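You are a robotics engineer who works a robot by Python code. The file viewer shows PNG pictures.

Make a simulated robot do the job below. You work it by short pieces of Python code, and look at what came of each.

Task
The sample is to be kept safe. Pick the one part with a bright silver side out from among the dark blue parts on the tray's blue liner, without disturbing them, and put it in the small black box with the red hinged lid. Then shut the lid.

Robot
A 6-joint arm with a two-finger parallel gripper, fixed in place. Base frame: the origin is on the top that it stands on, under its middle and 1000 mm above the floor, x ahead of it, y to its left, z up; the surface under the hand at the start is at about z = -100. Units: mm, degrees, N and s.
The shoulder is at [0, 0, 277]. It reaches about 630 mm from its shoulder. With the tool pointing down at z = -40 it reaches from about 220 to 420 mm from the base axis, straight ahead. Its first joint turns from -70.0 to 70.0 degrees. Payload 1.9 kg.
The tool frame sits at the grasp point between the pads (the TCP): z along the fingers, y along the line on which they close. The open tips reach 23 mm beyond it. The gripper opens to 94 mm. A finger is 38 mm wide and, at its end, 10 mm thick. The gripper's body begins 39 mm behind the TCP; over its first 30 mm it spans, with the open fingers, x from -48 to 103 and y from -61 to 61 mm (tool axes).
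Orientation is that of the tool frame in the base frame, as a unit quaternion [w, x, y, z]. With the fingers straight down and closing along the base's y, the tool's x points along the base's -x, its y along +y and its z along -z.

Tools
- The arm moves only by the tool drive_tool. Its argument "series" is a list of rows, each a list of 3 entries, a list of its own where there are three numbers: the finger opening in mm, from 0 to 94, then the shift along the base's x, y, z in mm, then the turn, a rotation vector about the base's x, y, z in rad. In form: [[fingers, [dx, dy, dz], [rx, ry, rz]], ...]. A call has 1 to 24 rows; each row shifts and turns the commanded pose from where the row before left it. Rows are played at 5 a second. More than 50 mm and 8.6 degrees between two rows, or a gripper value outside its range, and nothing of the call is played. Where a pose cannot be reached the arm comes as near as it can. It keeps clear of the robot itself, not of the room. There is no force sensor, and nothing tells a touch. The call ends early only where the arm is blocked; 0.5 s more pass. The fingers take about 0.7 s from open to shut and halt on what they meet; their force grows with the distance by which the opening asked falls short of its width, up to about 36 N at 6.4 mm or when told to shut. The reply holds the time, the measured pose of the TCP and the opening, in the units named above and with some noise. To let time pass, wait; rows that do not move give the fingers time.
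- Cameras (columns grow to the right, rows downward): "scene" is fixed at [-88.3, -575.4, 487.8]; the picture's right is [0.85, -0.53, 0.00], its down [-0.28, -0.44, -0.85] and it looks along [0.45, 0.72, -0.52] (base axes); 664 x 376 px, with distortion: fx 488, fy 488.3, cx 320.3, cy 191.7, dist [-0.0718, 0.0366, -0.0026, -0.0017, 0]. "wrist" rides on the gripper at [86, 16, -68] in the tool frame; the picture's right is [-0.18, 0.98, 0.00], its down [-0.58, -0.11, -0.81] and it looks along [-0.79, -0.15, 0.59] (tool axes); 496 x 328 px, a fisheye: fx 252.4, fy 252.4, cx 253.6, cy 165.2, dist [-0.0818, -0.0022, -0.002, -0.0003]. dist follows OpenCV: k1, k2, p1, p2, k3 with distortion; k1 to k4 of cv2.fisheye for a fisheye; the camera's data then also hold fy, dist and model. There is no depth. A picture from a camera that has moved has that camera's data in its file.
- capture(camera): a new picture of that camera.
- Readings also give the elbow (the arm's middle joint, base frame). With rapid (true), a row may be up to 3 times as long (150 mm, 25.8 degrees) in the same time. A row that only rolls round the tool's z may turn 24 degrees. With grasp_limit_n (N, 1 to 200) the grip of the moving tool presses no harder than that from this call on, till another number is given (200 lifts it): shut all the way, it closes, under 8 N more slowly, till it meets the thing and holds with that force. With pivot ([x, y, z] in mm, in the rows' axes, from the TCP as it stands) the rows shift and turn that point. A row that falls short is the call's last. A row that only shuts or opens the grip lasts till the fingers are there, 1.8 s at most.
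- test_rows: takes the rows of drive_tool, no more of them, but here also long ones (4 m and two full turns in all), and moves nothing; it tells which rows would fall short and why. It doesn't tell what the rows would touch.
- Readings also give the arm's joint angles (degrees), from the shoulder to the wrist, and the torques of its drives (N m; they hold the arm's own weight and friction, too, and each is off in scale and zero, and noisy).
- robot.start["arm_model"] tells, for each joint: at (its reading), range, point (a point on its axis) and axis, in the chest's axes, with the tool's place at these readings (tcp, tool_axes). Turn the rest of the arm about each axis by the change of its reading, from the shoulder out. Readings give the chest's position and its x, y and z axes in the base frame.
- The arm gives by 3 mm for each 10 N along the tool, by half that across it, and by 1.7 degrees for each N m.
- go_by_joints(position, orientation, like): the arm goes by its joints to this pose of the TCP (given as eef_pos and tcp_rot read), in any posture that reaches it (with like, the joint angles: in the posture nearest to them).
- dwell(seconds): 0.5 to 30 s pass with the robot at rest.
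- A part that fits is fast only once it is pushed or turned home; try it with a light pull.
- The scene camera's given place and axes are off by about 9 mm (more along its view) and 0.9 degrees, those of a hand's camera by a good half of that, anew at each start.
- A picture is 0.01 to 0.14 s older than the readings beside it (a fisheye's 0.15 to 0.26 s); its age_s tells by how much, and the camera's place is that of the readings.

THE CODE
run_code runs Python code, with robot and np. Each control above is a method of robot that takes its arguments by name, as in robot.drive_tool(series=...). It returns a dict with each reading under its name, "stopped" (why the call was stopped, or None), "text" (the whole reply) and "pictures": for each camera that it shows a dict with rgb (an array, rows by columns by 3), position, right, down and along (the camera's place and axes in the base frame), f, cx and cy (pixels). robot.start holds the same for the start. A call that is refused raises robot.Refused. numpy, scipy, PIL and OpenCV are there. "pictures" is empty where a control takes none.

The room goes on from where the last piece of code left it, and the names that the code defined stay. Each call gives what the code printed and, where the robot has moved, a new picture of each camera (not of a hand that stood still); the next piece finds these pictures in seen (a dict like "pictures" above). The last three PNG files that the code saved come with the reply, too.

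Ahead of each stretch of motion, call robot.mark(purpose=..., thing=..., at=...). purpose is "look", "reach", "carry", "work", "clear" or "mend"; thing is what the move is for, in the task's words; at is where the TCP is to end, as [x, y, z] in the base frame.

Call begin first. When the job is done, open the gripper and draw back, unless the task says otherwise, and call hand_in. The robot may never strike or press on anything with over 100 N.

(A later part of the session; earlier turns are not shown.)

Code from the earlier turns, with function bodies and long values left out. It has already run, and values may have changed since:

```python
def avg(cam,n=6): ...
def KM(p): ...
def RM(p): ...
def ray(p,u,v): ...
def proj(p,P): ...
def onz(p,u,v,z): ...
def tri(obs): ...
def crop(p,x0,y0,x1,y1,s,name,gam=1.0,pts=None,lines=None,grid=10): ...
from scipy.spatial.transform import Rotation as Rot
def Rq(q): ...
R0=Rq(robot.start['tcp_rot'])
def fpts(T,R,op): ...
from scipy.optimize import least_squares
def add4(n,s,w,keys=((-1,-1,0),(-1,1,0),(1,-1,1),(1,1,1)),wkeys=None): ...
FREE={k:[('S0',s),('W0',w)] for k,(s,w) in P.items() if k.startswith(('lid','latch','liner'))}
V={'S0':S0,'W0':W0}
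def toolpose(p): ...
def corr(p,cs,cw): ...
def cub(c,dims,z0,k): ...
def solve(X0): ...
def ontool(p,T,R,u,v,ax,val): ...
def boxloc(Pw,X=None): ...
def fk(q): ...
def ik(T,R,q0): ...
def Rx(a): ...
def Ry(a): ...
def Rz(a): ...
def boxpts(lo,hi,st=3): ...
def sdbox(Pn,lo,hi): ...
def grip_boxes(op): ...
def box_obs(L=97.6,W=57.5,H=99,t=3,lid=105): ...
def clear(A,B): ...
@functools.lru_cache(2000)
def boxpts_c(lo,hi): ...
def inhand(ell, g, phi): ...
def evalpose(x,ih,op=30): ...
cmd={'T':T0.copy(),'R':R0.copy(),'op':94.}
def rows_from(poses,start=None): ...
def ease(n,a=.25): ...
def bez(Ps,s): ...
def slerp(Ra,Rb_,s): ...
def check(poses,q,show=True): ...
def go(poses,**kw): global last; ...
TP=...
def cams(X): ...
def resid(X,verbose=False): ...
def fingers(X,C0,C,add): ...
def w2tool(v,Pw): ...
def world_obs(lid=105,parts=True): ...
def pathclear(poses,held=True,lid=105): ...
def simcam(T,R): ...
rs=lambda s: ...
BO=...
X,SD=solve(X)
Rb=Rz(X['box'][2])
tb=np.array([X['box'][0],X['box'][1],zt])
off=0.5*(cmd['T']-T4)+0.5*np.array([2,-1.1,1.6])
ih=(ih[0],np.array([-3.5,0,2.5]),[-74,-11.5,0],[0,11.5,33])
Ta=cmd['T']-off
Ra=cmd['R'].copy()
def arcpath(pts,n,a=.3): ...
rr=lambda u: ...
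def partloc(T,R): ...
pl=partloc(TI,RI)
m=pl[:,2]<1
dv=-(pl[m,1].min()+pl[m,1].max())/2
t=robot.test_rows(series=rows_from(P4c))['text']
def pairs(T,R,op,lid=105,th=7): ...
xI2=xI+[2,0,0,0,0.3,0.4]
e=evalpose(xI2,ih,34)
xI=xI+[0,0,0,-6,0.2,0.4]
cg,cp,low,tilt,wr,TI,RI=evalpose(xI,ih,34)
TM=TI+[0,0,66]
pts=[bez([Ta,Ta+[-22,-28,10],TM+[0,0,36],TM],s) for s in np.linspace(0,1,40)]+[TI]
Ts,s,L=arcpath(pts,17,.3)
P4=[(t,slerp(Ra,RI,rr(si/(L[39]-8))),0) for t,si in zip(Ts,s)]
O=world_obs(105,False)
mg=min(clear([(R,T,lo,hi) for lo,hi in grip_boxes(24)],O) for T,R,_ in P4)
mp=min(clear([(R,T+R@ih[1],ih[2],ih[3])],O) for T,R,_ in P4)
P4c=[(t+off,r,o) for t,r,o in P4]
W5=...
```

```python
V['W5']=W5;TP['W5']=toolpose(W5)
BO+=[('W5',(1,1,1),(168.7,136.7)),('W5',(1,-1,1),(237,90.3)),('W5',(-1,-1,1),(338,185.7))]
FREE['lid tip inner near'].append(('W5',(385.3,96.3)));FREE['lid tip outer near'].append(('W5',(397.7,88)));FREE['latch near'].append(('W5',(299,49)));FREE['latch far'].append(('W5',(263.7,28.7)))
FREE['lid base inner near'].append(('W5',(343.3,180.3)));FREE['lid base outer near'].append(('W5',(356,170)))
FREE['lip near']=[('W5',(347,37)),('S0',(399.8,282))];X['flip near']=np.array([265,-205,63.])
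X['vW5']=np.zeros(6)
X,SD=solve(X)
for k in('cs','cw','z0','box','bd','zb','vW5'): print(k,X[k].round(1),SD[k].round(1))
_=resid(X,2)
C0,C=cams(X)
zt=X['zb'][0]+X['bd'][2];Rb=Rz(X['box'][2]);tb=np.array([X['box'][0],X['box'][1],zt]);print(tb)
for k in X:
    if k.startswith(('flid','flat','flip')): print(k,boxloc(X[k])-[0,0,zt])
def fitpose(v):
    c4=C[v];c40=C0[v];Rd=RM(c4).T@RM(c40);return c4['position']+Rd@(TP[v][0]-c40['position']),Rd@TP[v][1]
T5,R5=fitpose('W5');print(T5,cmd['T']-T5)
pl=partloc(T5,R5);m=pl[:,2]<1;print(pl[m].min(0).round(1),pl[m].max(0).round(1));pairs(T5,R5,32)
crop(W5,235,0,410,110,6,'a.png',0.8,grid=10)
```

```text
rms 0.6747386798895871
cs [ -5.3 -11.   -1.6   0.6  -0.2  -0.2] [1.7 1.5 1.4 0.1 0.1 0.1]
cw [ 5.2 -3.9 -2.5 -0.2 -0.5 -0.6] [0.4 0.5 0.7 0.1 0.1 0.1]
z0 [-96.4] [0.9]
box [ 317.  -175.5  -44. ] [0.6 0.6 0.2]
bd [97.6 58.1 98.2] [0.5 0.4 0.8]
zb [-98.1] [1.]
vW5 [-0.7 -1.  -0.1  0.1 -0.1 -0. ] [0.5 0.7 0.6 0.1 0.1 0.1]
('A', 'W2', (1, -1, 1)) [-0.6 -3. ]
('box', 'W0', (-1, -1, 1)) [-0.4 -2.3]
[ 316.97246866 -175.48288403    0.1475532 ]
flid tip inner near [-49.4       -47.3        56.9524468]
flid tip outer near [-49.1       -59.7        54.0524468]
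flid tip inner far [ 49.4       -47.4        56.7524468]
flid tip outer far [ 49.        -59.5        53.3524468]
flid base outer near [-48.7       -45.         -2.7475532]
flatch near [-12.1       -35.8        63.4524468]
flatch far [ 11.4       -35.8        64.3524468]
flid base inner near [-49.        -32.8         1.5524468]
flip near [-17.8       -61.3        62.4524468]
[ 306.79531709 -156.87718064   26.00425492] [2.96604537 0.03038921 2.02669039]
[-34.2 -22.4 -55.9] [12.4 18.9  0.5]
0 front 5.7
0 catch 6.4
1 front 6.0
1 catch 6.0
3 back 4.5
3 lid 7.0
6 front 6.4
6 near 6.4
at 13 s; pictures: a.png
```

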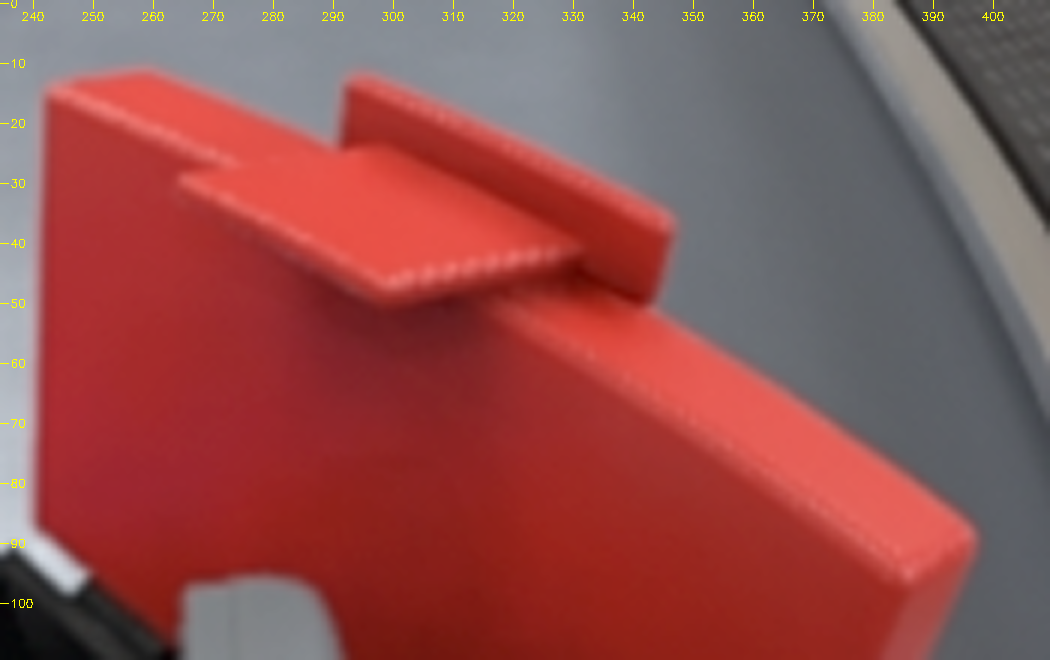

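```python
robot.mark(purpose='clear',thing='part with the bright silver side',at=[float(v) for v in cmd['T'].round(0)])
r=go([(cmd['T'],cmd['R'],32)])
W6=avg('wrist',6);S6=avg('scene',4)
crop(W6,150,70,360,240,5,'a.png',0.45,grid=20)
crop(S6,330,200,480,360,6,'b.png',0.7)
```

```text
time_s: 14.0
eef_pos: [306.4, -157.0, 28.5]
tcp_rot: [0.428, 0.581, -0.478, 0.5]
opening: 31.7
joint angles: [-1.2, 90.1, 0.0, 90.7, -129.2, 99.0, -30.7]
joint torques: [-0.31, -10.4, -0.11, 0.11, 0.02, 0.74, 0.03]
elbow: [259.5, 5.6, 251.4]
joints allow a turn about the tool's z of: [200.0, -140.0]
chest position: [0.1, 0.7, 276.0]
chest axes: [[1.0, 0.0, 0.0], [0.0, 1.0, 0.0], [0.0, 0.0, 1.0]]
cmd [ 309.8 -156.8   28. ] rot err [ 0.15 -0.05 -0.02]
at 14 s; pictures: scene, wrist, a.png, b.png
```

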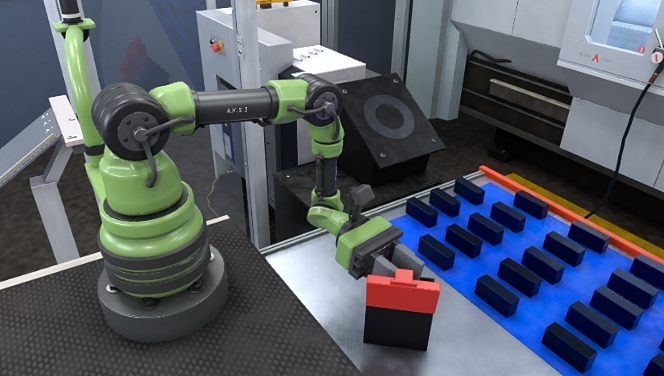

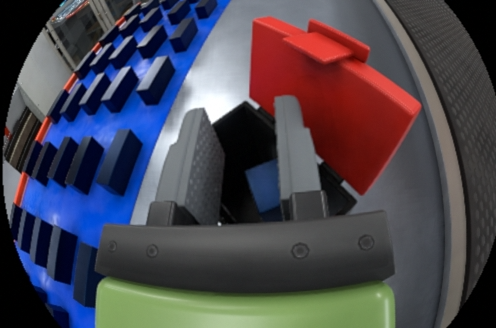

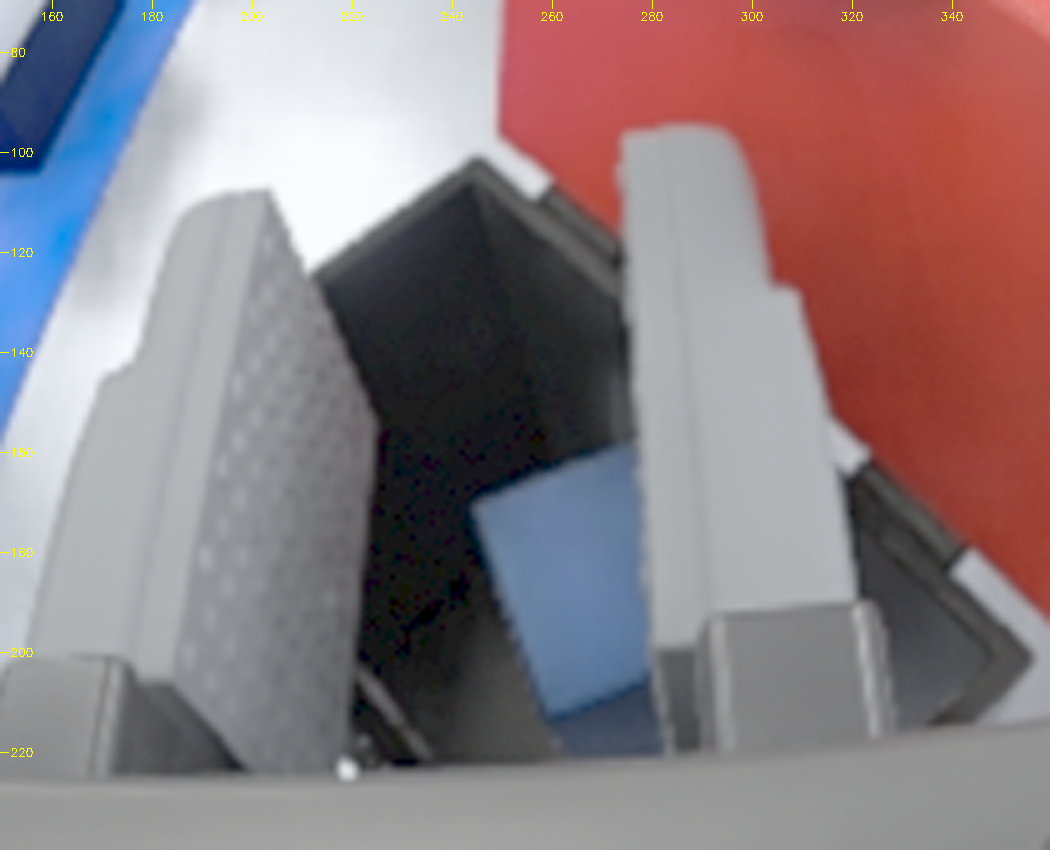

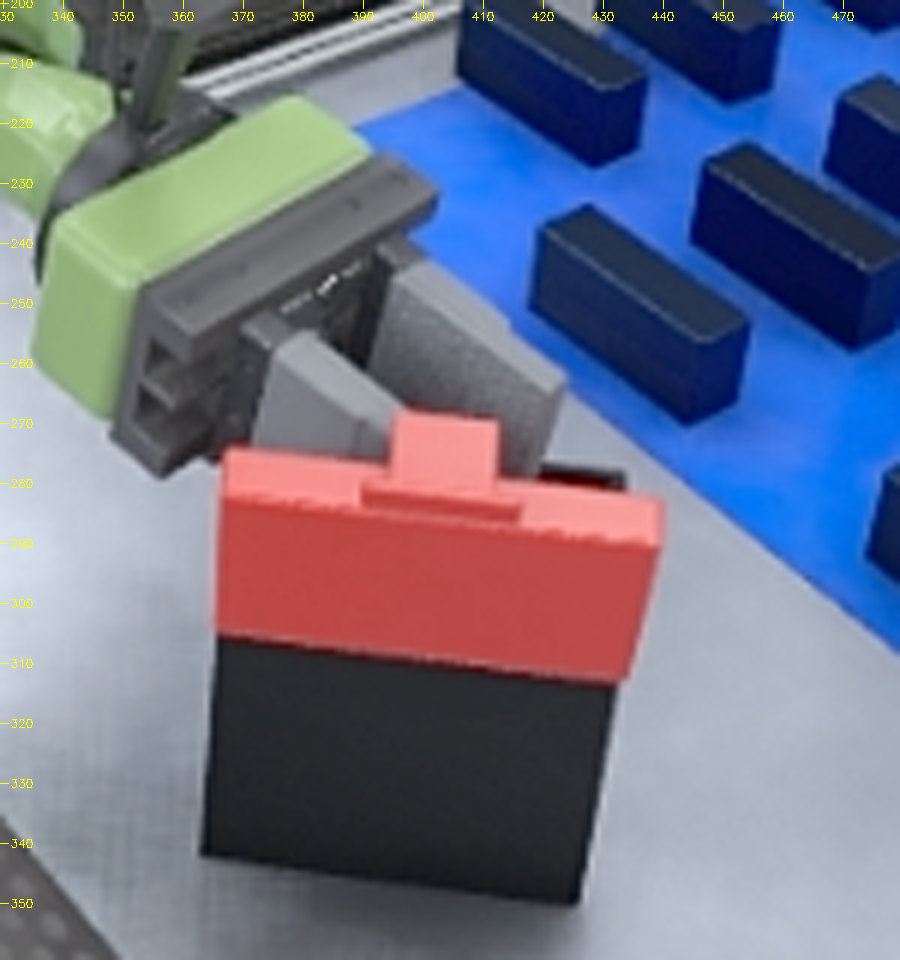

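```python
S6c=corr(S6,X['cs'],X['cw']);W6c=corr(corr(W6,X['cs'],X['cw']),X['vW5'],X['vW5'])
print(W6['position']-W5['position'])
ob=[(S6c,(-1,-1,0),(362.9,342)),(S6c,(1,-1,0),(426,350.6)),(S6c,(1,1,1),(434,277.7)),(W6c,(1,-1,1),(245,100.5)),(W6c,(-1,-1,1),(356.3,201))]
lidp=[(S6c,[-49.4,-47.3,56.9],(366.7,274)),(S6c,[49.4,-47.3,56.9],(440.3,282.3)),(S6c,[-48.7,-45,-2.7],(365.3,305))]
def f(b): return np.concatenate([proj(p,cub(b,X['bd'],X['zb'][0],k))[0]-q for p,k,q in ob]+[proj(p,np.array([b[0],b[1],zt])+Rz(b[2])@k)[0]-q for p,k,q in lidp])
s=least_squares(f,X['box']);print(s.x,s.fun.round(1),'shift',s.x-X['box'])
BOX0=X['box'].copy();Xn=dict(X);Xn['box']=s.x
Rb=Rz(s.x[2]);tb=np.array([s.x[0],s.x[1],zt])
for z in(-15,-20,-25):
    a,b,c_=onz(W6c,243.7,170.3,z),onz(W6c,259.3,214.3,z),onz(W6c,276,158,z);print(z,np.linalg.norm(a-b).round(1),boxloc(a,Xn),boxloc(b,Xn),boxloc(c_,Xn))
pairs(T5,R5,32,th=12)
crop(W6,230,0,440,220,5,'a.png',0.7,pts=proj(W6c,[tb+Rb@np.array(k) for k in([-49.4,-47.3,56.9],[49.4,-47.3,56.9],[-49,-32.8,1.5],[49,-32.8,1.5],[-12,-35.8,63.5],[-49.1,-59.7,54])]))
```

```text
[ 0.  0. -0.]
[ 306.70792289 -165.14978567  -42.23461905] [ 0.8  0.2  0.2 -0.2 -0.2  0.3  0.6  0.7  0.2  0.6  1.   0.5  0.2  0.4
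  0.7  0.1] shift [-10.26454577  10.33309836   1.74812464]
-15 31.1 [ 15.6   1.3 -15. ] [-13.7  12.  -15. ] [  8.3 -19.4 -15. ]
-20 32.3 [ 18.3   0.5 -20. ] [-12.   11.6 -20. ] [ 10.7 -20.9 -20. ]
-25 33.4 [ 21.1  -0.3 -25. ] [-10.3  11.2 -25. ] [ 13.2 -22.4 -25. ]
0 front 5.9
0 catch 6.6
1 front 6.0
1 catch 6.0
2 catch 11.1
3 back 4.5
3 lid 6.8
4 back 10.5
4 near 10.8
5 near 11.1
6 front -5.2
6 near -5.2
at 14 s; pictures: a.png
```

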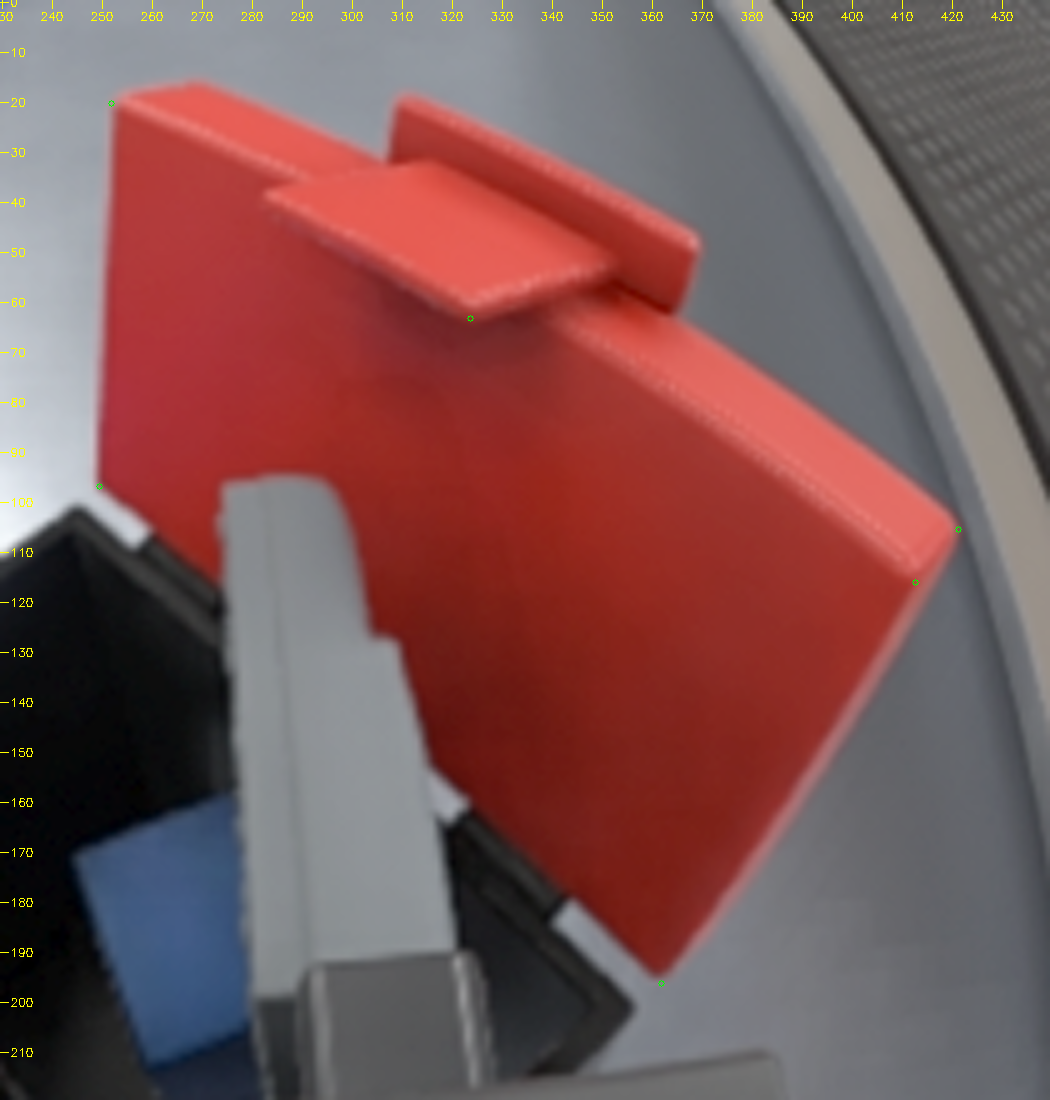

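```python
def B2W(u,v,z): return tb+Rb@np.array([u,v,z])
RL=Rb@Rz(180)@R0
print(RL.round(2))
off5=cmd['T']-T5;offL=np.array([2.0,-0.6,2.0])
Ta=T5.copy();Ra=cmd['R'].copy()
print(boxloc(Ta,Xn))
CP=[Ta,Ta+Rb@np.array([0,12,55.]),B2W(-8,22,150),B2W(0,-60,150),B2W(0,-100,135),B2W(0,-85,76)]
pts=[bez(CP,s) for s in np.linspace(0,1,100)]
Ts,s,L=arcpath(pts,19,.2)
f=s/L[-1]
P5=[(t,slerp(Ra,RL,np.interp(x,[0,.04,.14,.84,.95],[0,0,.07,.94,1])),float(np.interp(x,[0,.15,.55],[32,32,0]))) for t,x in zip(Ts,f)]
gb=grip_boxes
def grip_boxes(op):
    B=gb(op);B[6]=([-28,-61,-69],[28,61,-39]);B[7]=([-40,-61,-130],[40,61,-69]);return B
print(ontool(S6c,T5,R5,356,279,1,58),ontool(S6c,T5,R5,361,255,1,58))
pathclear(P5,held=False)
P5c=[(t+off5+(offL-off5)*x,r,o) for (t,r,o),x in zip(P5,f)]
q=check(P5c,np.array([-1.2,90,90.7,-129,99,-30.7]))
print(robot.test_rows(series=rows_from(P5c))['text'])
```

```text
[[ 0.74 -0.67  0.  ]
 [-0.67 -0.74  0.  ]
 [ 0.    0.   -1.  ]]
[-5.5  6.2 26. ]
[ -9.3  58.  -32.4] [ 38.7  58.  -32.7]
[ 307. -156.   29.] grip 6.2
[ 308. -155.   37.] grip 11.1
[ 309. -154.   48.] grip 10.1
[ 310. -153.   62.] grip 12.7
[ 310. -153.   76.] grip 16.2
[ 308. -155.   89.] grip 18.7
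[ 305. -158.  102.] grip 21.1
[ 301. -164.  114.] grip 25.7
[ 295. -172.  123.] grip 31.3
[ 287. -181.  130.] grip 36.1
[ 279. -192.  133.] grip 38.2
[ 270. -202.  134.] grip 39.3
[ 262. -213.  130.] grip 37.4
[ 255. -222.  123.] grip 33.3
[ 250. -228.  111.] grip 27.1
[ 248. -230.   98.] grip 19.9
[ 248. -230.   86.] grip 15.8
[ 249. -229.   79.] grip 14.4
[ 250. -228.   76.] grip 13.8
[ 310. -156.   31.] [  -1.   89.   91. -129.   99.  -31.] 0.0 step 3 0.0 32
[ 311. -155.   39.] [  -1.   87.   93. -129.   99.  -31.] 0.0 step 8 0.6 32
[ 312. -154.   50.] [  -1.   83.   98. -128.   95.  -30.] 0.0 step 12 3.3 32
[ 313. -153.   64.] [  -1.   77.  104. -128.   89.  -29.] 0.0 step 14 4.9 31
[ 313. -153.   78.] [   1.   70.  110. -128.   81.  -28.] 0.0 step 14 6.8 26
[ 311. -155.   91.] [   3.   63.  115. -128.   73.  -29.] 0.0 step 14 6.8 21
[ 308. -159.  104.] [   6.   57.  119. -128.   64.  -31.] 0.0 step 14 6.8 16
[ 303. -164.  116.] [  10.   50.  122. -126.   54.  -34.] 0.0 step 14 6.8 11
[ 297. -172.  125.] [  14.   45.  123. -123.   44.  -39.] 0.0 step 14 6.8 6
[ 290. -182.  132.] [  19.   41.  123. -117.   33.  -47.] 0.0 step 14 6.8 1
[ 281. -192.  135.] [  25.   39.  121. -105.   24.  -62.] 0.0 step 14 6.8 0
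[ 273. -203.  136.] [ 30.  38. 118. -79.  17. -91.] 0.0 step 14 6.8 0
[ 264. -213.  132.] [  35.   39.  114.  -42.   17. -134.] 0.0 step 14 6.8 0
[ 257. -222.  125.] [  39.   42.  109.  -20.   23. -165.] 0.0 step 14 6.8 0
[ 252. -228.  113.] [  40.   45.  105.  -18.   28. -172.] 10.9 step 14 6.8 0
[ 250. -230.  100.] [  40.   48.  104.  -19.   29. -172.] 17.3 step 14 2.9 0
[ 250. -230.   88.] [  40.   51.  102.  -19.   29. -172.] 21.8 step 12 2.4 0
[ 251. -229.   81.] [  39.   52.  102.  -19.   28. -172.] 20.6 step 8 0.0 0
[ 252. -229.   78.] [  39.   53.  102.  -19.   28. -172.] 20.1 step 3 0.0 0
would fall short: row 15, 16, 17 (row 15: joint 6 at its end (1 is at the shoulder); short by 6.0 mm and 3.0 degrees; another posture of the arm reaches the last pose)
at 14 s; pictures: scene, wrist
```

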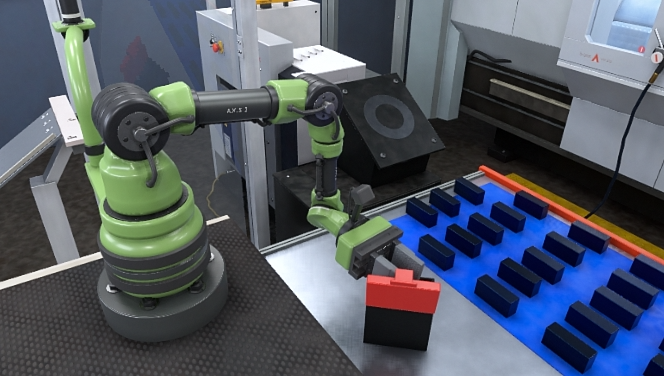

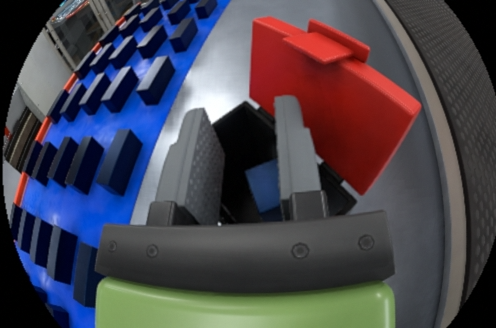

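```python
RL=Rb@Rx(-8)@Rz(90)@R0;print((Rb.T@RL).round(2))
E=np.array([-19,0,23.])
def tcpE(v,z,u=0): return B2W(u,v,z)-RL@E
TE=tcpE(-73,52.5);print(boxloc(TE,Xn))
CP=[Ta,Ta+Rb@np.array([0,12,55.]),B2W(-6,22,145),B2W(0,-60,150),B2W(0,-108,135),TE]
pts=[bez(CP,s) for s in np.linspace(0,1,100)]
Ts,s,L=arcpath(pts,18,.2);f=s/L[-1]
P5=[(t,slerp(Ra,RL,np.interp(x,[0,.04,.14,.8,.93],[0,0,.07,.94,1])),float(np.interp(x,[0,.15,.55],[32,32,0]))) for t,x in zip(Ts,f)]
pathclear(P5,held=False)
P5c=[(t+off5+(offL-off5)*x,r,o) for (t,r,o),x in zip(P5,f)]
q=check(P5c,np.array([-1.2,90,90.7,-129,99,-30.7]))
def lidpt(al,a,n=13.5):
    al=np.radians(al);return -31.4+a*np.cos(al)-n*np.sin(al),-0.5+a*np.sin(al)+n*np.cos(al)
for al in(82,60,30,0): print(al,np.round(lidpt(al,52),1),ik(tcpE(*lidpt(al,52)),RL,q)[0].round(0))
print(robot.test_rows(series=rows_from(P5c))['text'])
```

```text
[[-0.   -1.    0.  ]
 [-0.99  0.   -0.14]
 [ 0.14 -0.   -0.99]]
[  0.  -88.6  78.1]
[ 307. -156.   29.] grip 6.5
[ 308. -155.   38.] grip 10.6
[ 310. -154.   51.] grip 9.7
[ 310. -153.   65.] grip 12.9
[ 310. -154.   80.] grip 17.3
[ 308. -157.   94.] grip 21.7
[ 304. -162.  107.] grip 25.6
[ 298. -169.  118.] grip 28.6
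[ 290. -179.  126.] grip 31.9
[ 281. -189.  131.] grip 35.1
[ 272. -200.  133.] grip 38.2
[ 263. -211.  131.] grip 37.7
[ 254. -222.  126.] grip 34.9
[ 248. -230.  116.] grip 28.9
[ 245. -233.  102.] grip 20.6
[ 245. -233.   89.] grip 14.7
[ 247. -231.   81.] grip 11.5
[ 247. -231.   78.] grip 10.2
[ 310. -156.   31.] [  -1.   89.   91. -129.   99.  -31.] 0.0 step 3 0.0 32
[ 311. -155.   40.] [  -1.   87.   93. -128.   98.  -31.] 0.0 step 9 0.9 32
[ 312. -154.   53.] [  -2.   82.   96. -124.   94.  -30.] 0.0 step 13 3.6 32
[ 313. -153.   67.] [  -1.   77.   99. -119.   88.  -28.] 0.0 step 14 6.1 30
[ 312. -154.   82.] [   0.   70.  101. -112.   80.  -27.] 0.0 step 15 7.7 25
[ 310. -157.   96.] [   2.   64.  103. -105.   73.  -28.] 0.0 step 15 7.7 19
[ 306. -162.  109.] [  5.  58. 104. -98.  67. -30.] 0.0 step 15 7.7 14
[ 300. -169.  120.] [  8.  54. 105. -90.  60. -33.] 0.0 step 15 7.7 9
[ 293. -179.  128.] [ 12.  49. 106. -82.  54. -37.] 0.0 step 15 7.7 4
[ 284. -189.  133.] [ 17.  46. 106. -73.  49. -43.] 0.0 step 15 7.7 0
[ 275. -201.  135.] [ 22.  44. 105. -63.  45. -51.] 0.0 step 15 7.7 0
[ 265. -212.  133.] [ 28.  44. 104. -51.  42. -61.] 0.0 step 15 7.7 0
[ 257. -222.  128.] [ 33.  44. 102. -39.  41. -72.] 0.0 step 15 7.7 0
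[ 250. -230.  118.] [ 37.  46. 100. -31.  40. -80.] 0.0 step 15 5.6 0
[ 247. -234.  104.] [ 39.  49.  99. -27.  39. -83.] 0.0 step 14 2.7 0
[ 247. -233.   91.] [ 40.  51.  98. -25.  37. -84.] 0.0 step 13 1.6 0
[ 249. -232.   83.] [ 39.  53.  98. -25.  36. -83.] 0.0 step 9 0.0 0
[ 249. -231.   80.] [ 39.  53.  98. -25.  35. -82.] 0.0 step 3 0.0 0
82 [-37.5  52.9] [ 33.  54.  97. -25.  37. -77.]
60 [-17.1  51.3] [ 30.  55.  95. -24.  38. -75.]
30 [ 6.9 37.2] [ 26.  58.  92. -24.  38. -71.]
0 [20.6 13. ] [ 24.  63.  89. -24.  36. -68.]
every row is in reach
at 14 s; pictures: scene, wrist
```

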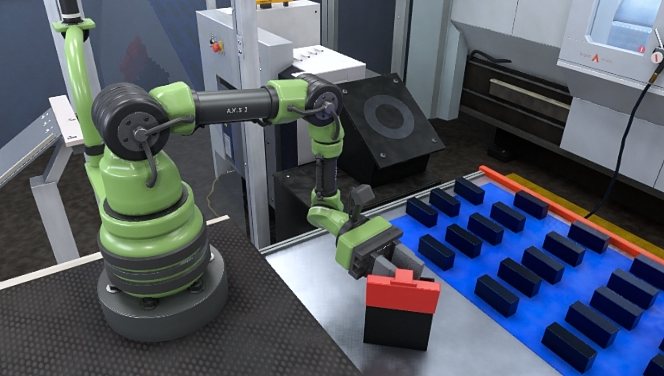

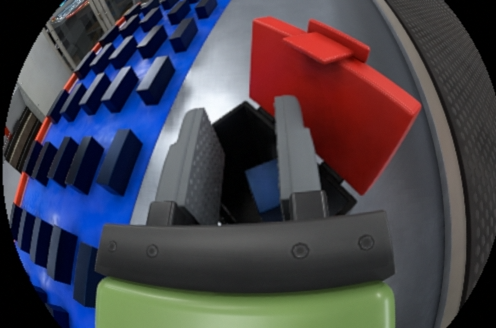

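```python
robot.mark(purpose='reach',thing='red hinged lid',at=[float(v) for v in P5c[-1][0].round(0)])
r=go(P5c)
W7=avg('wrist',4);S7=avg('scene',4);print(toolpose(W7)[0],TE)
W7c=corr(W7,X['cs'],X['cw']);S7c=corr(S7,X['cs'],X['cw'])
def lidcorners(al):
    return [B2W(u,*lidpt(al,a,n)) for u in(-49.3,49.3) for a,n in((2.4,13.5),(59.8,13.5),(59.8,.8))]
bc=[B2W(u*48.8,v*29,z) for u in(-1,1) for v in(-1,1) for z in(0,-98.2)]
crop(W7,110,0,390,230,4,'a.png',0.7,grid=20,pts=proj(W7c,lidcorners(104.7)+bc))
crop(S7,330,200,480,360,6,'b.png',0.7,pts=proj(S7c,lidcorners(104.7)+bc))
```

```text
time_s: 18.0
eef_pos: [246.3, -231.6, 79.1]
tcp_rot: [-0.064, -0.402, 0.913, -0.029]
opening: 0.2
joint angles: [39.3, 53.4, 0.0, 98.4, -25.2, 34.3, -81.3]
joint torques: [-0.59, -10.32, 0.0, -0.95, -0.14, -0.05, 0.1]
elbow: [171.2, -138.9, 408.5]
joints allow a turn about the tool's z of: [250.0, -90.0]
chest position: [0.1, 0.7, 276.0]
chest axes: [[1.0, 0.0, 0.0], [0.0, 1.0, 0.0], [0.0, 0.0, 1.0]]
cmd [ 249.1 -231.4   80.1] rot err [-0.1  -0.02 -0.23]
[ 245.3904454  -230.64026072   78.51371208] [ 247.144346   -230.75954981   78.0680077 ]
at 18 s; pictures: scene, wrist, a.png, b.png
```

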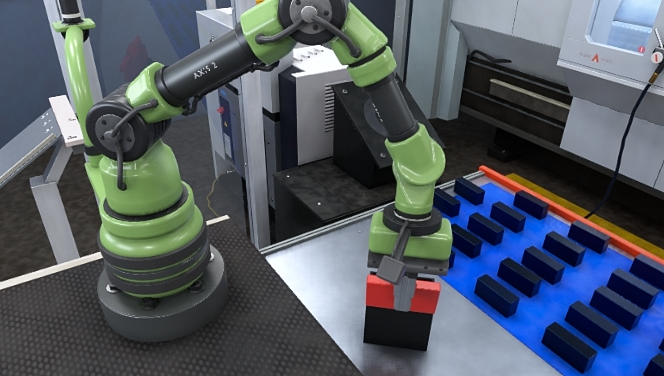

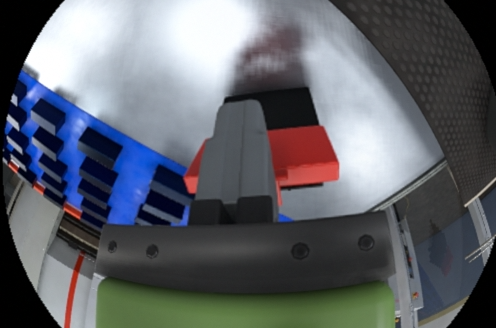

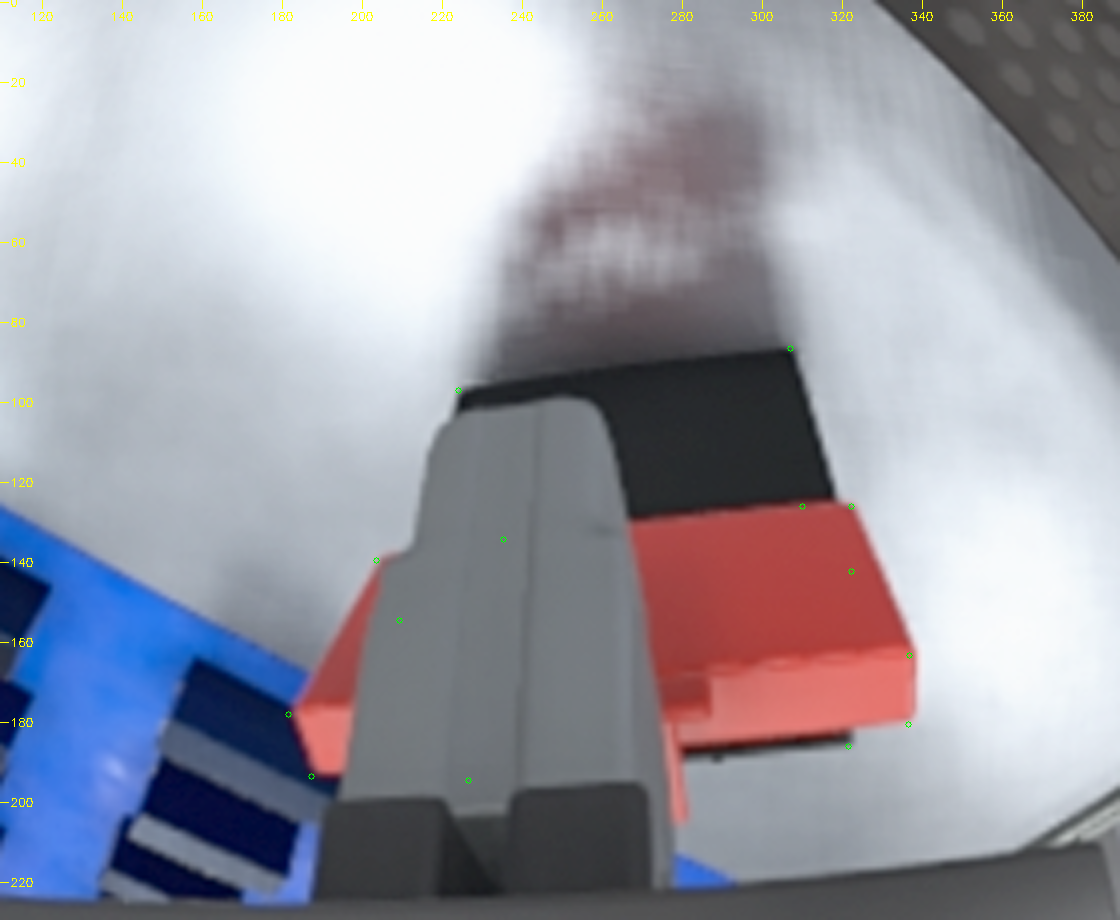

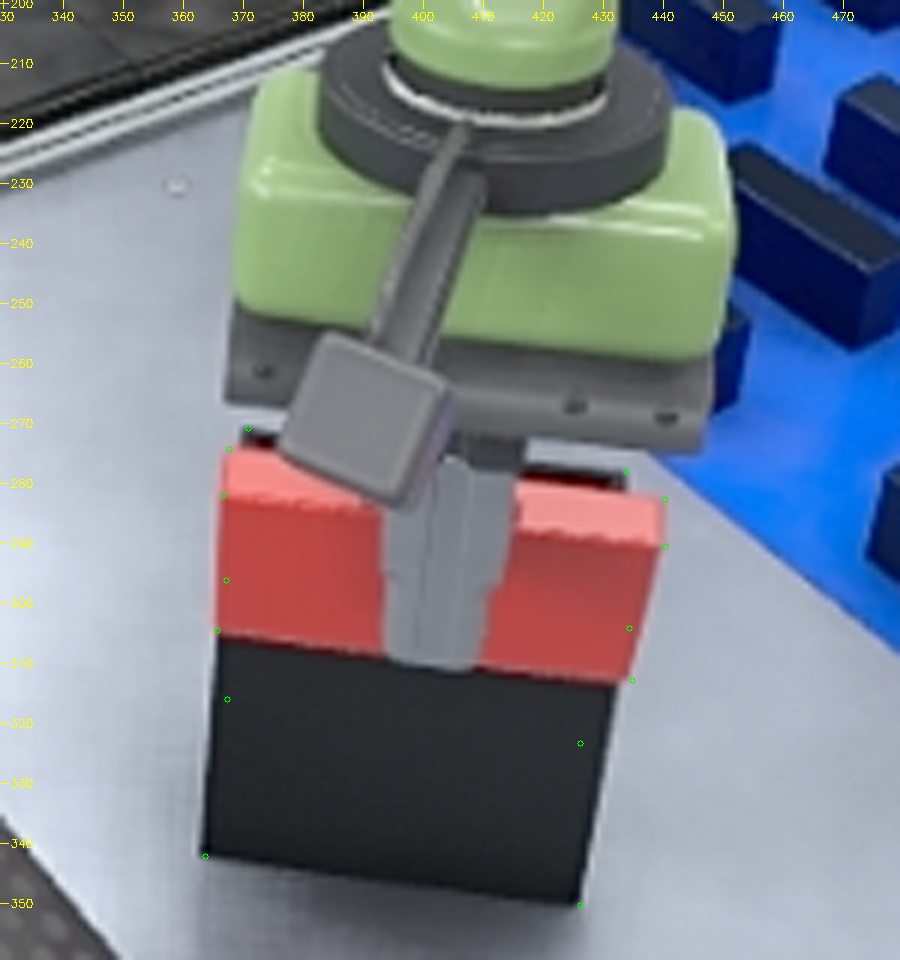

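```python
offL=np.array([3.2,-0.7,1.8])
pts=[cmd['T']-offL]+[tcpE(*lidpt(al,52)) for al in np.linspace(82,55,12)]
Ts,s,L=arcpath(pts,9,.3)
P6=[(t+offL,RL,0) for t in Ts]
robot.mark(purpose='work',thing='red hinged lid',at=[float(v) for v in (tcpE(*lidpt(0,52))+offL).round(0)])
r=go(P6)
def look(al):
    global W7,S7,W7c,S7c
    W7=avg('wrist',4);S7=avg('scene',4);print(boxloc(toolpose(W7)[0]+toolpose(W7)[1]@E,Xn))
    W7c=corr(W7,X['cs'],X['cw']);S7c=corr(S7,X['cs'],X['cw'])
    crop(W7,110,0,390,230,4,'a.png',0.7,grid=20,pts=proj(W7c,lidcorners(al)+bc))
    crop(S7,330,200,480,360,6,'b.png',0.7,pts=proj(S7c,lidcorners(al)+bc))
look(55)
```

```text
time_s: 20.2
eef_pos: [290.8, -188.1, 75.5]
tcp_rot: [-0.065, -0.402, 0.913, -0.028]
opening: 0.2
joint angles: [29.1, 55.4, 0.0, 93.8, -24.4, 38.8, -74.5]
joint torques: [-0.68, -10.58, -0.05, -0.99, 0.04, -0.04, 0.09]
elbow: [197.4, -111.0, 402.8]
joints allow a turn about the tool's z of: [240.0, -90.0]
chest position: [0.1, 0.7, 276.0]
chest axes: [[1.0, 0.0, 0.0], [0.0, 1.0, 0.0], [0.0, 0.0, 1.0]]
cmd [ 290.9 -186.8   77.2] rot err [-0.04  0.13 -0.24]
[  3.3 -11.   51.2]
at 20 s; pictures: scene, wrist, a.png, b.png
```

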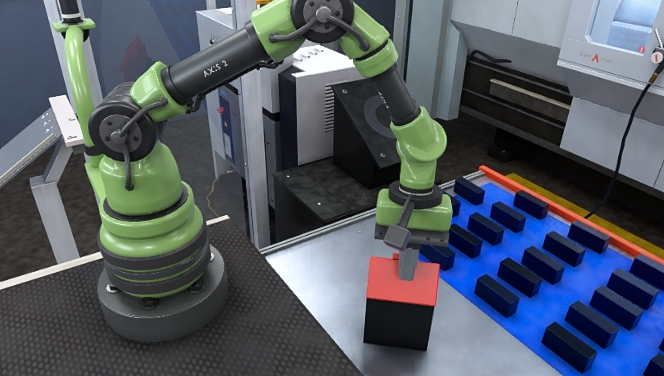

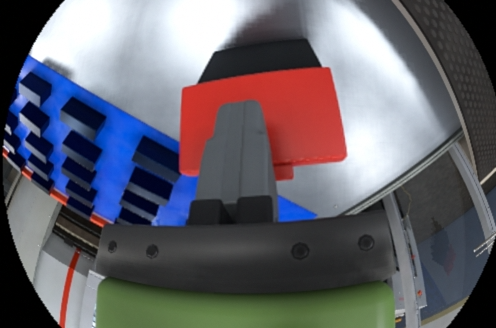

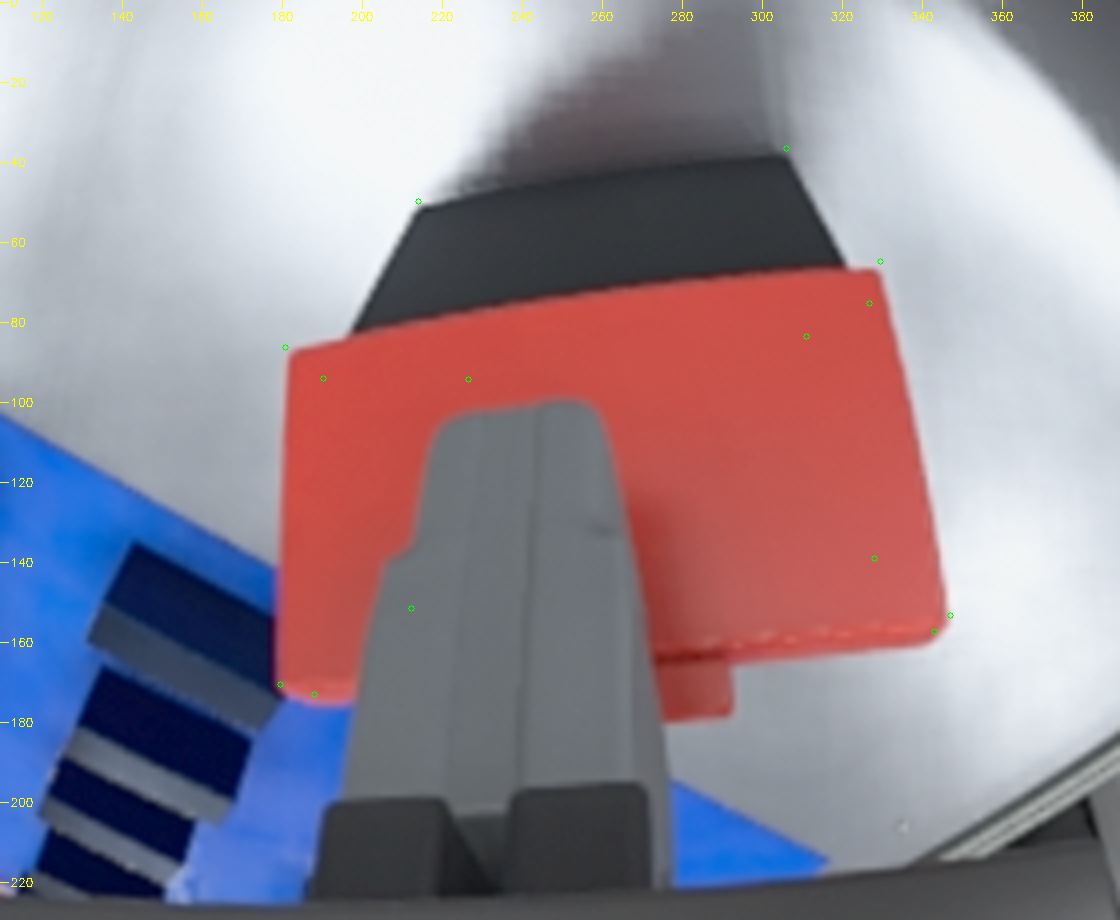

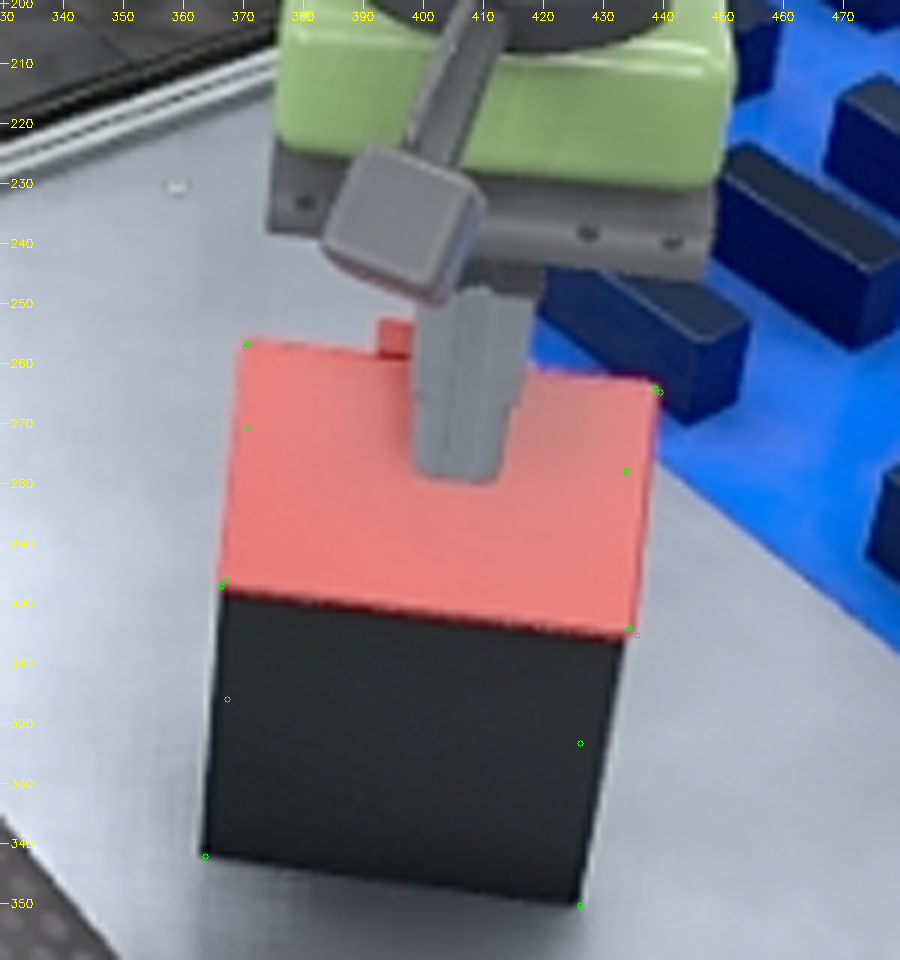

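```python
pts=[cmd['T']-offL]+[tcpE(*lidpt(al,np.interp(al,[0,55],[51,52]))) for al in np.linspace(52,0,24)]+[tcpE(19.6,9)]
Ts,s,L=arcpath(pts,12,.35)
P7=[(t+offL,RL,0) for t in Ts]
r=go(P7)
look(0)
```

```text
time_s: 22.9
eef_pos: [311.8, -163.0, 40.1]
tcp_rot: [-0.061, -0.403, 0.913, -0.028]
opening: 0.2
joint angles: [24.0, 63.0, 0.0, 88.9, -23.8, 36.3, -68.4]
joint torques: [-0.63, -5.93, -0.08, -0.58, 0.18, -0.4, -0.01]
elbow: [221.1, -102.6, 370.8]
joints allow a turn about the tool's z of: [240.0, -100.0]
chest position: [0.1, 0.7, 276.0]
chest axes: [[1.0, 0.0, 0.0001], [0.0, 1.0, 0.0], [-0.0001, 0.0, 1.0]]
cmd [ 312.6 -162.9   36.4] rot err [ 0.15 -0.29 -0.12]
[ 1.5 21.2 14.7]
at 23 s; pictures: scene, wrist, a.png, b.png
```

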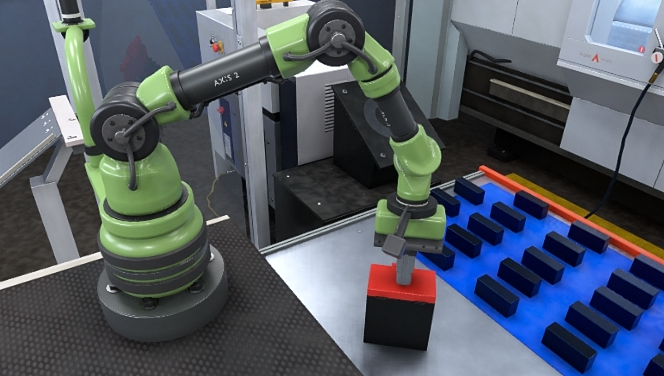

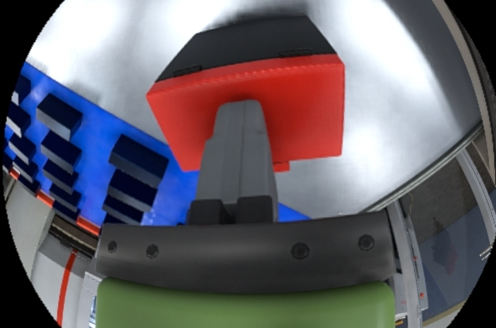

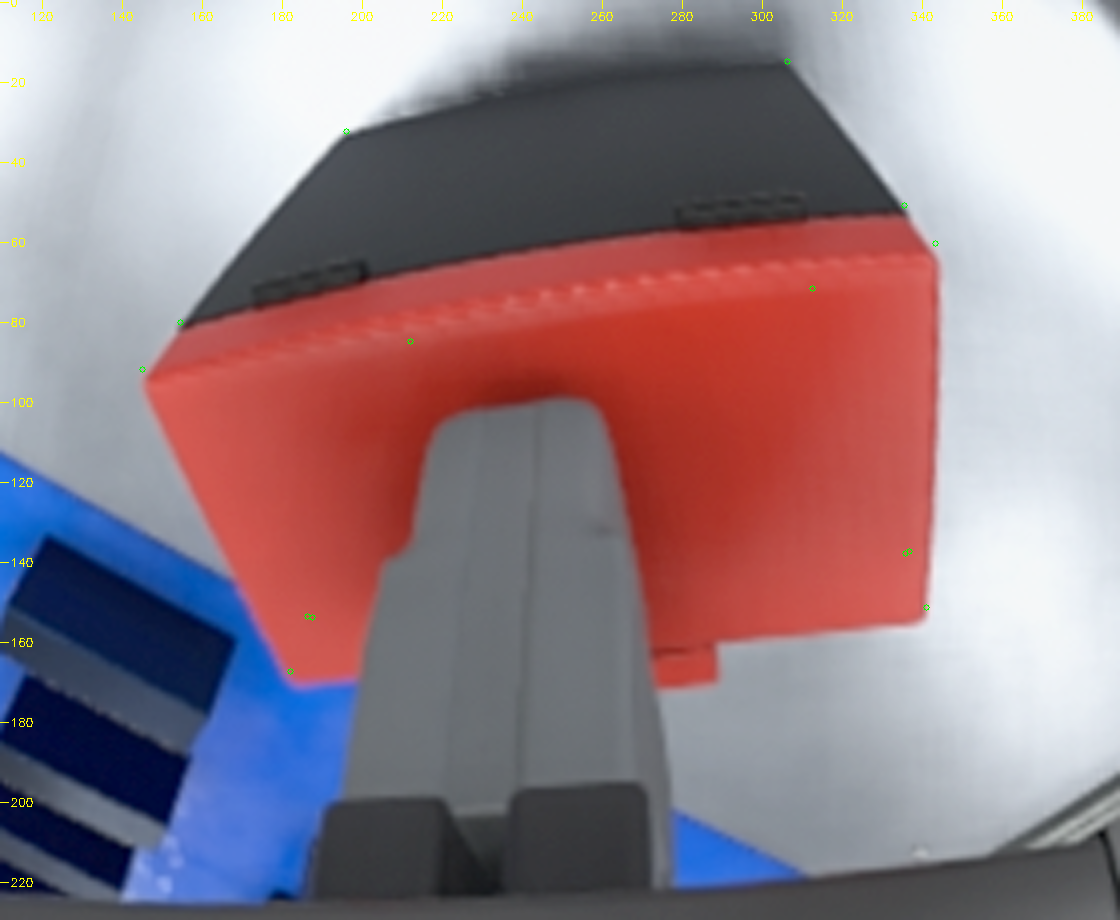

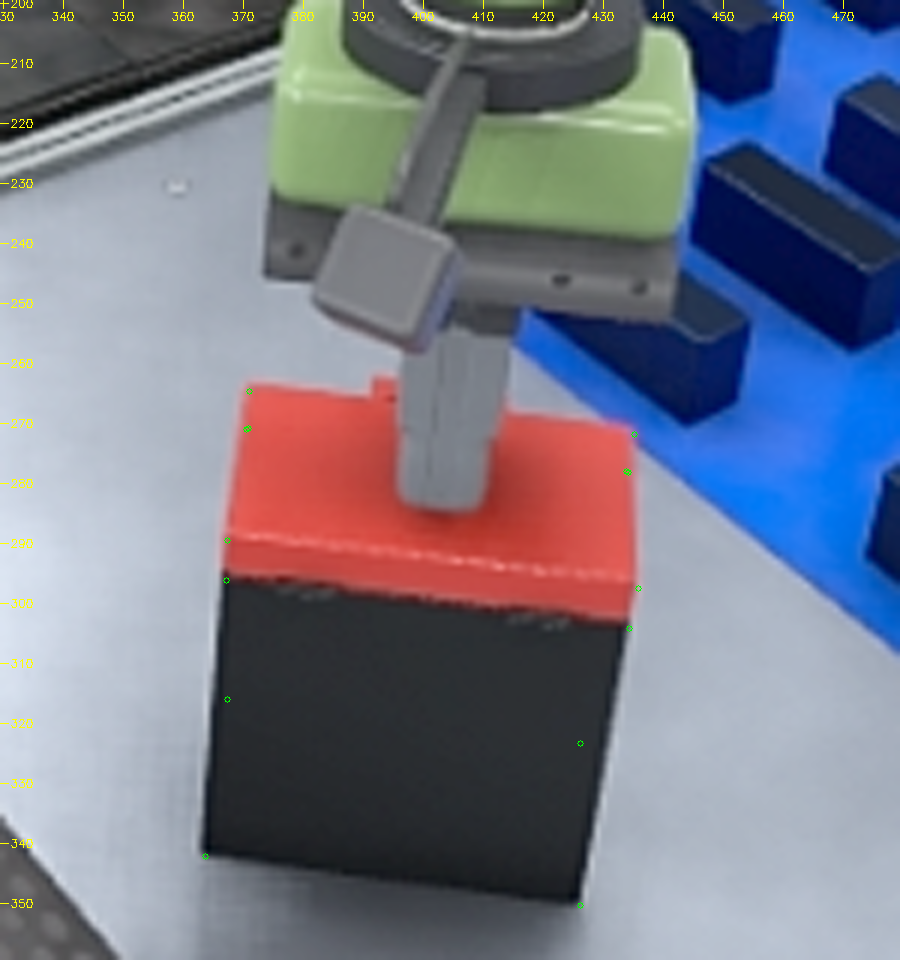

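```python
crop(S7,355,250,450,360,10,'a.png',0.7)
crop(W7,135,10,355,185,5,'b.png',0.7)
def fitlid(obs):
    def f(x):
        Rn=Rb@Rot.from_rotvec(np.radians(x[3:6])).as_matrix();r=[x[:3]/3,x[3:6]/2,x[7:10]/1.,x[10:13]/[.7,.7,.7]]
        for p,k,q in obs:
            if k[0]=='b': l=np.array([k[1]*48.8,k[2]*29,k[3]])
            else: l=np.array([k[1]*49.3,*lidpt(x[6],k[2]+(x[10] if k[2]>30 else x[11]),k[3]+(x[12] if k[3]>5 else 0))])
            Pw=tb+x[:3]+Rn@l
            if p['model']=='fisheye': Pw=Pw+x[7:10]
            r.append((proj(p,Pw)[0]-q)/.5)
        return np.concatenate(r)
    s=least_squares(f,np.zeros(13));sd=np.sqrt(np.diag(np.linalg.inv(s.jac.T@s.jac)));print(s.x.round(1),'lid sd',sd[6].round(1),'rms',np.sqrt(np.mean(s.fun[12:]**2)).round(2))
fitlid([(S7c,('b',-1,-1,-98.2),(363,341.5)),(S7c,('b',1,-1,-98.2),(426,350.3)),(S7c,('l',-1,59.8,13.5),(370.3,263.2)),(S7c,('l',1,59.8,13.5),(435,270.7)),(S7c,('l',-1,2.4,13.5),(367,288.3)),(S7c,('l',1,2.4,13.5),(435.7,296.3)),(S7c,('l',-1,2.4,.8),(366.7,294.7)),(S7c,('l',1,2.4,.8),(434.3,303)),
(W7c,('b',-1,-1,-98.2),(306.5,15)),(W7c,('b',1,-1,-98.2),(196.3,32.7)),(W7c,('l',-1,59.8,13.5),(341.3,155)),(W7c,('l',1,59.8,13.5),(182.3,171.7)),(W7c,('l',-1,2.4,13.5),(344.3,63.5)),(W7c,('l',1,2.4,13.5),(145.3,94.3)),(W7c,('l',-1,2.4,.8),(336.3,52.7)),(W7c,('l',1,2.4,.8),(154,81.5))])
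```

```text
[ 0.5  1.4  0.  -0.6  0.  -0.   1.1  0.4 -0.4 -0.2  0.4 -0.3  0.9] lid sd 0.6 rms 0.64
at 23 s; pictures: a.png, b.png
```

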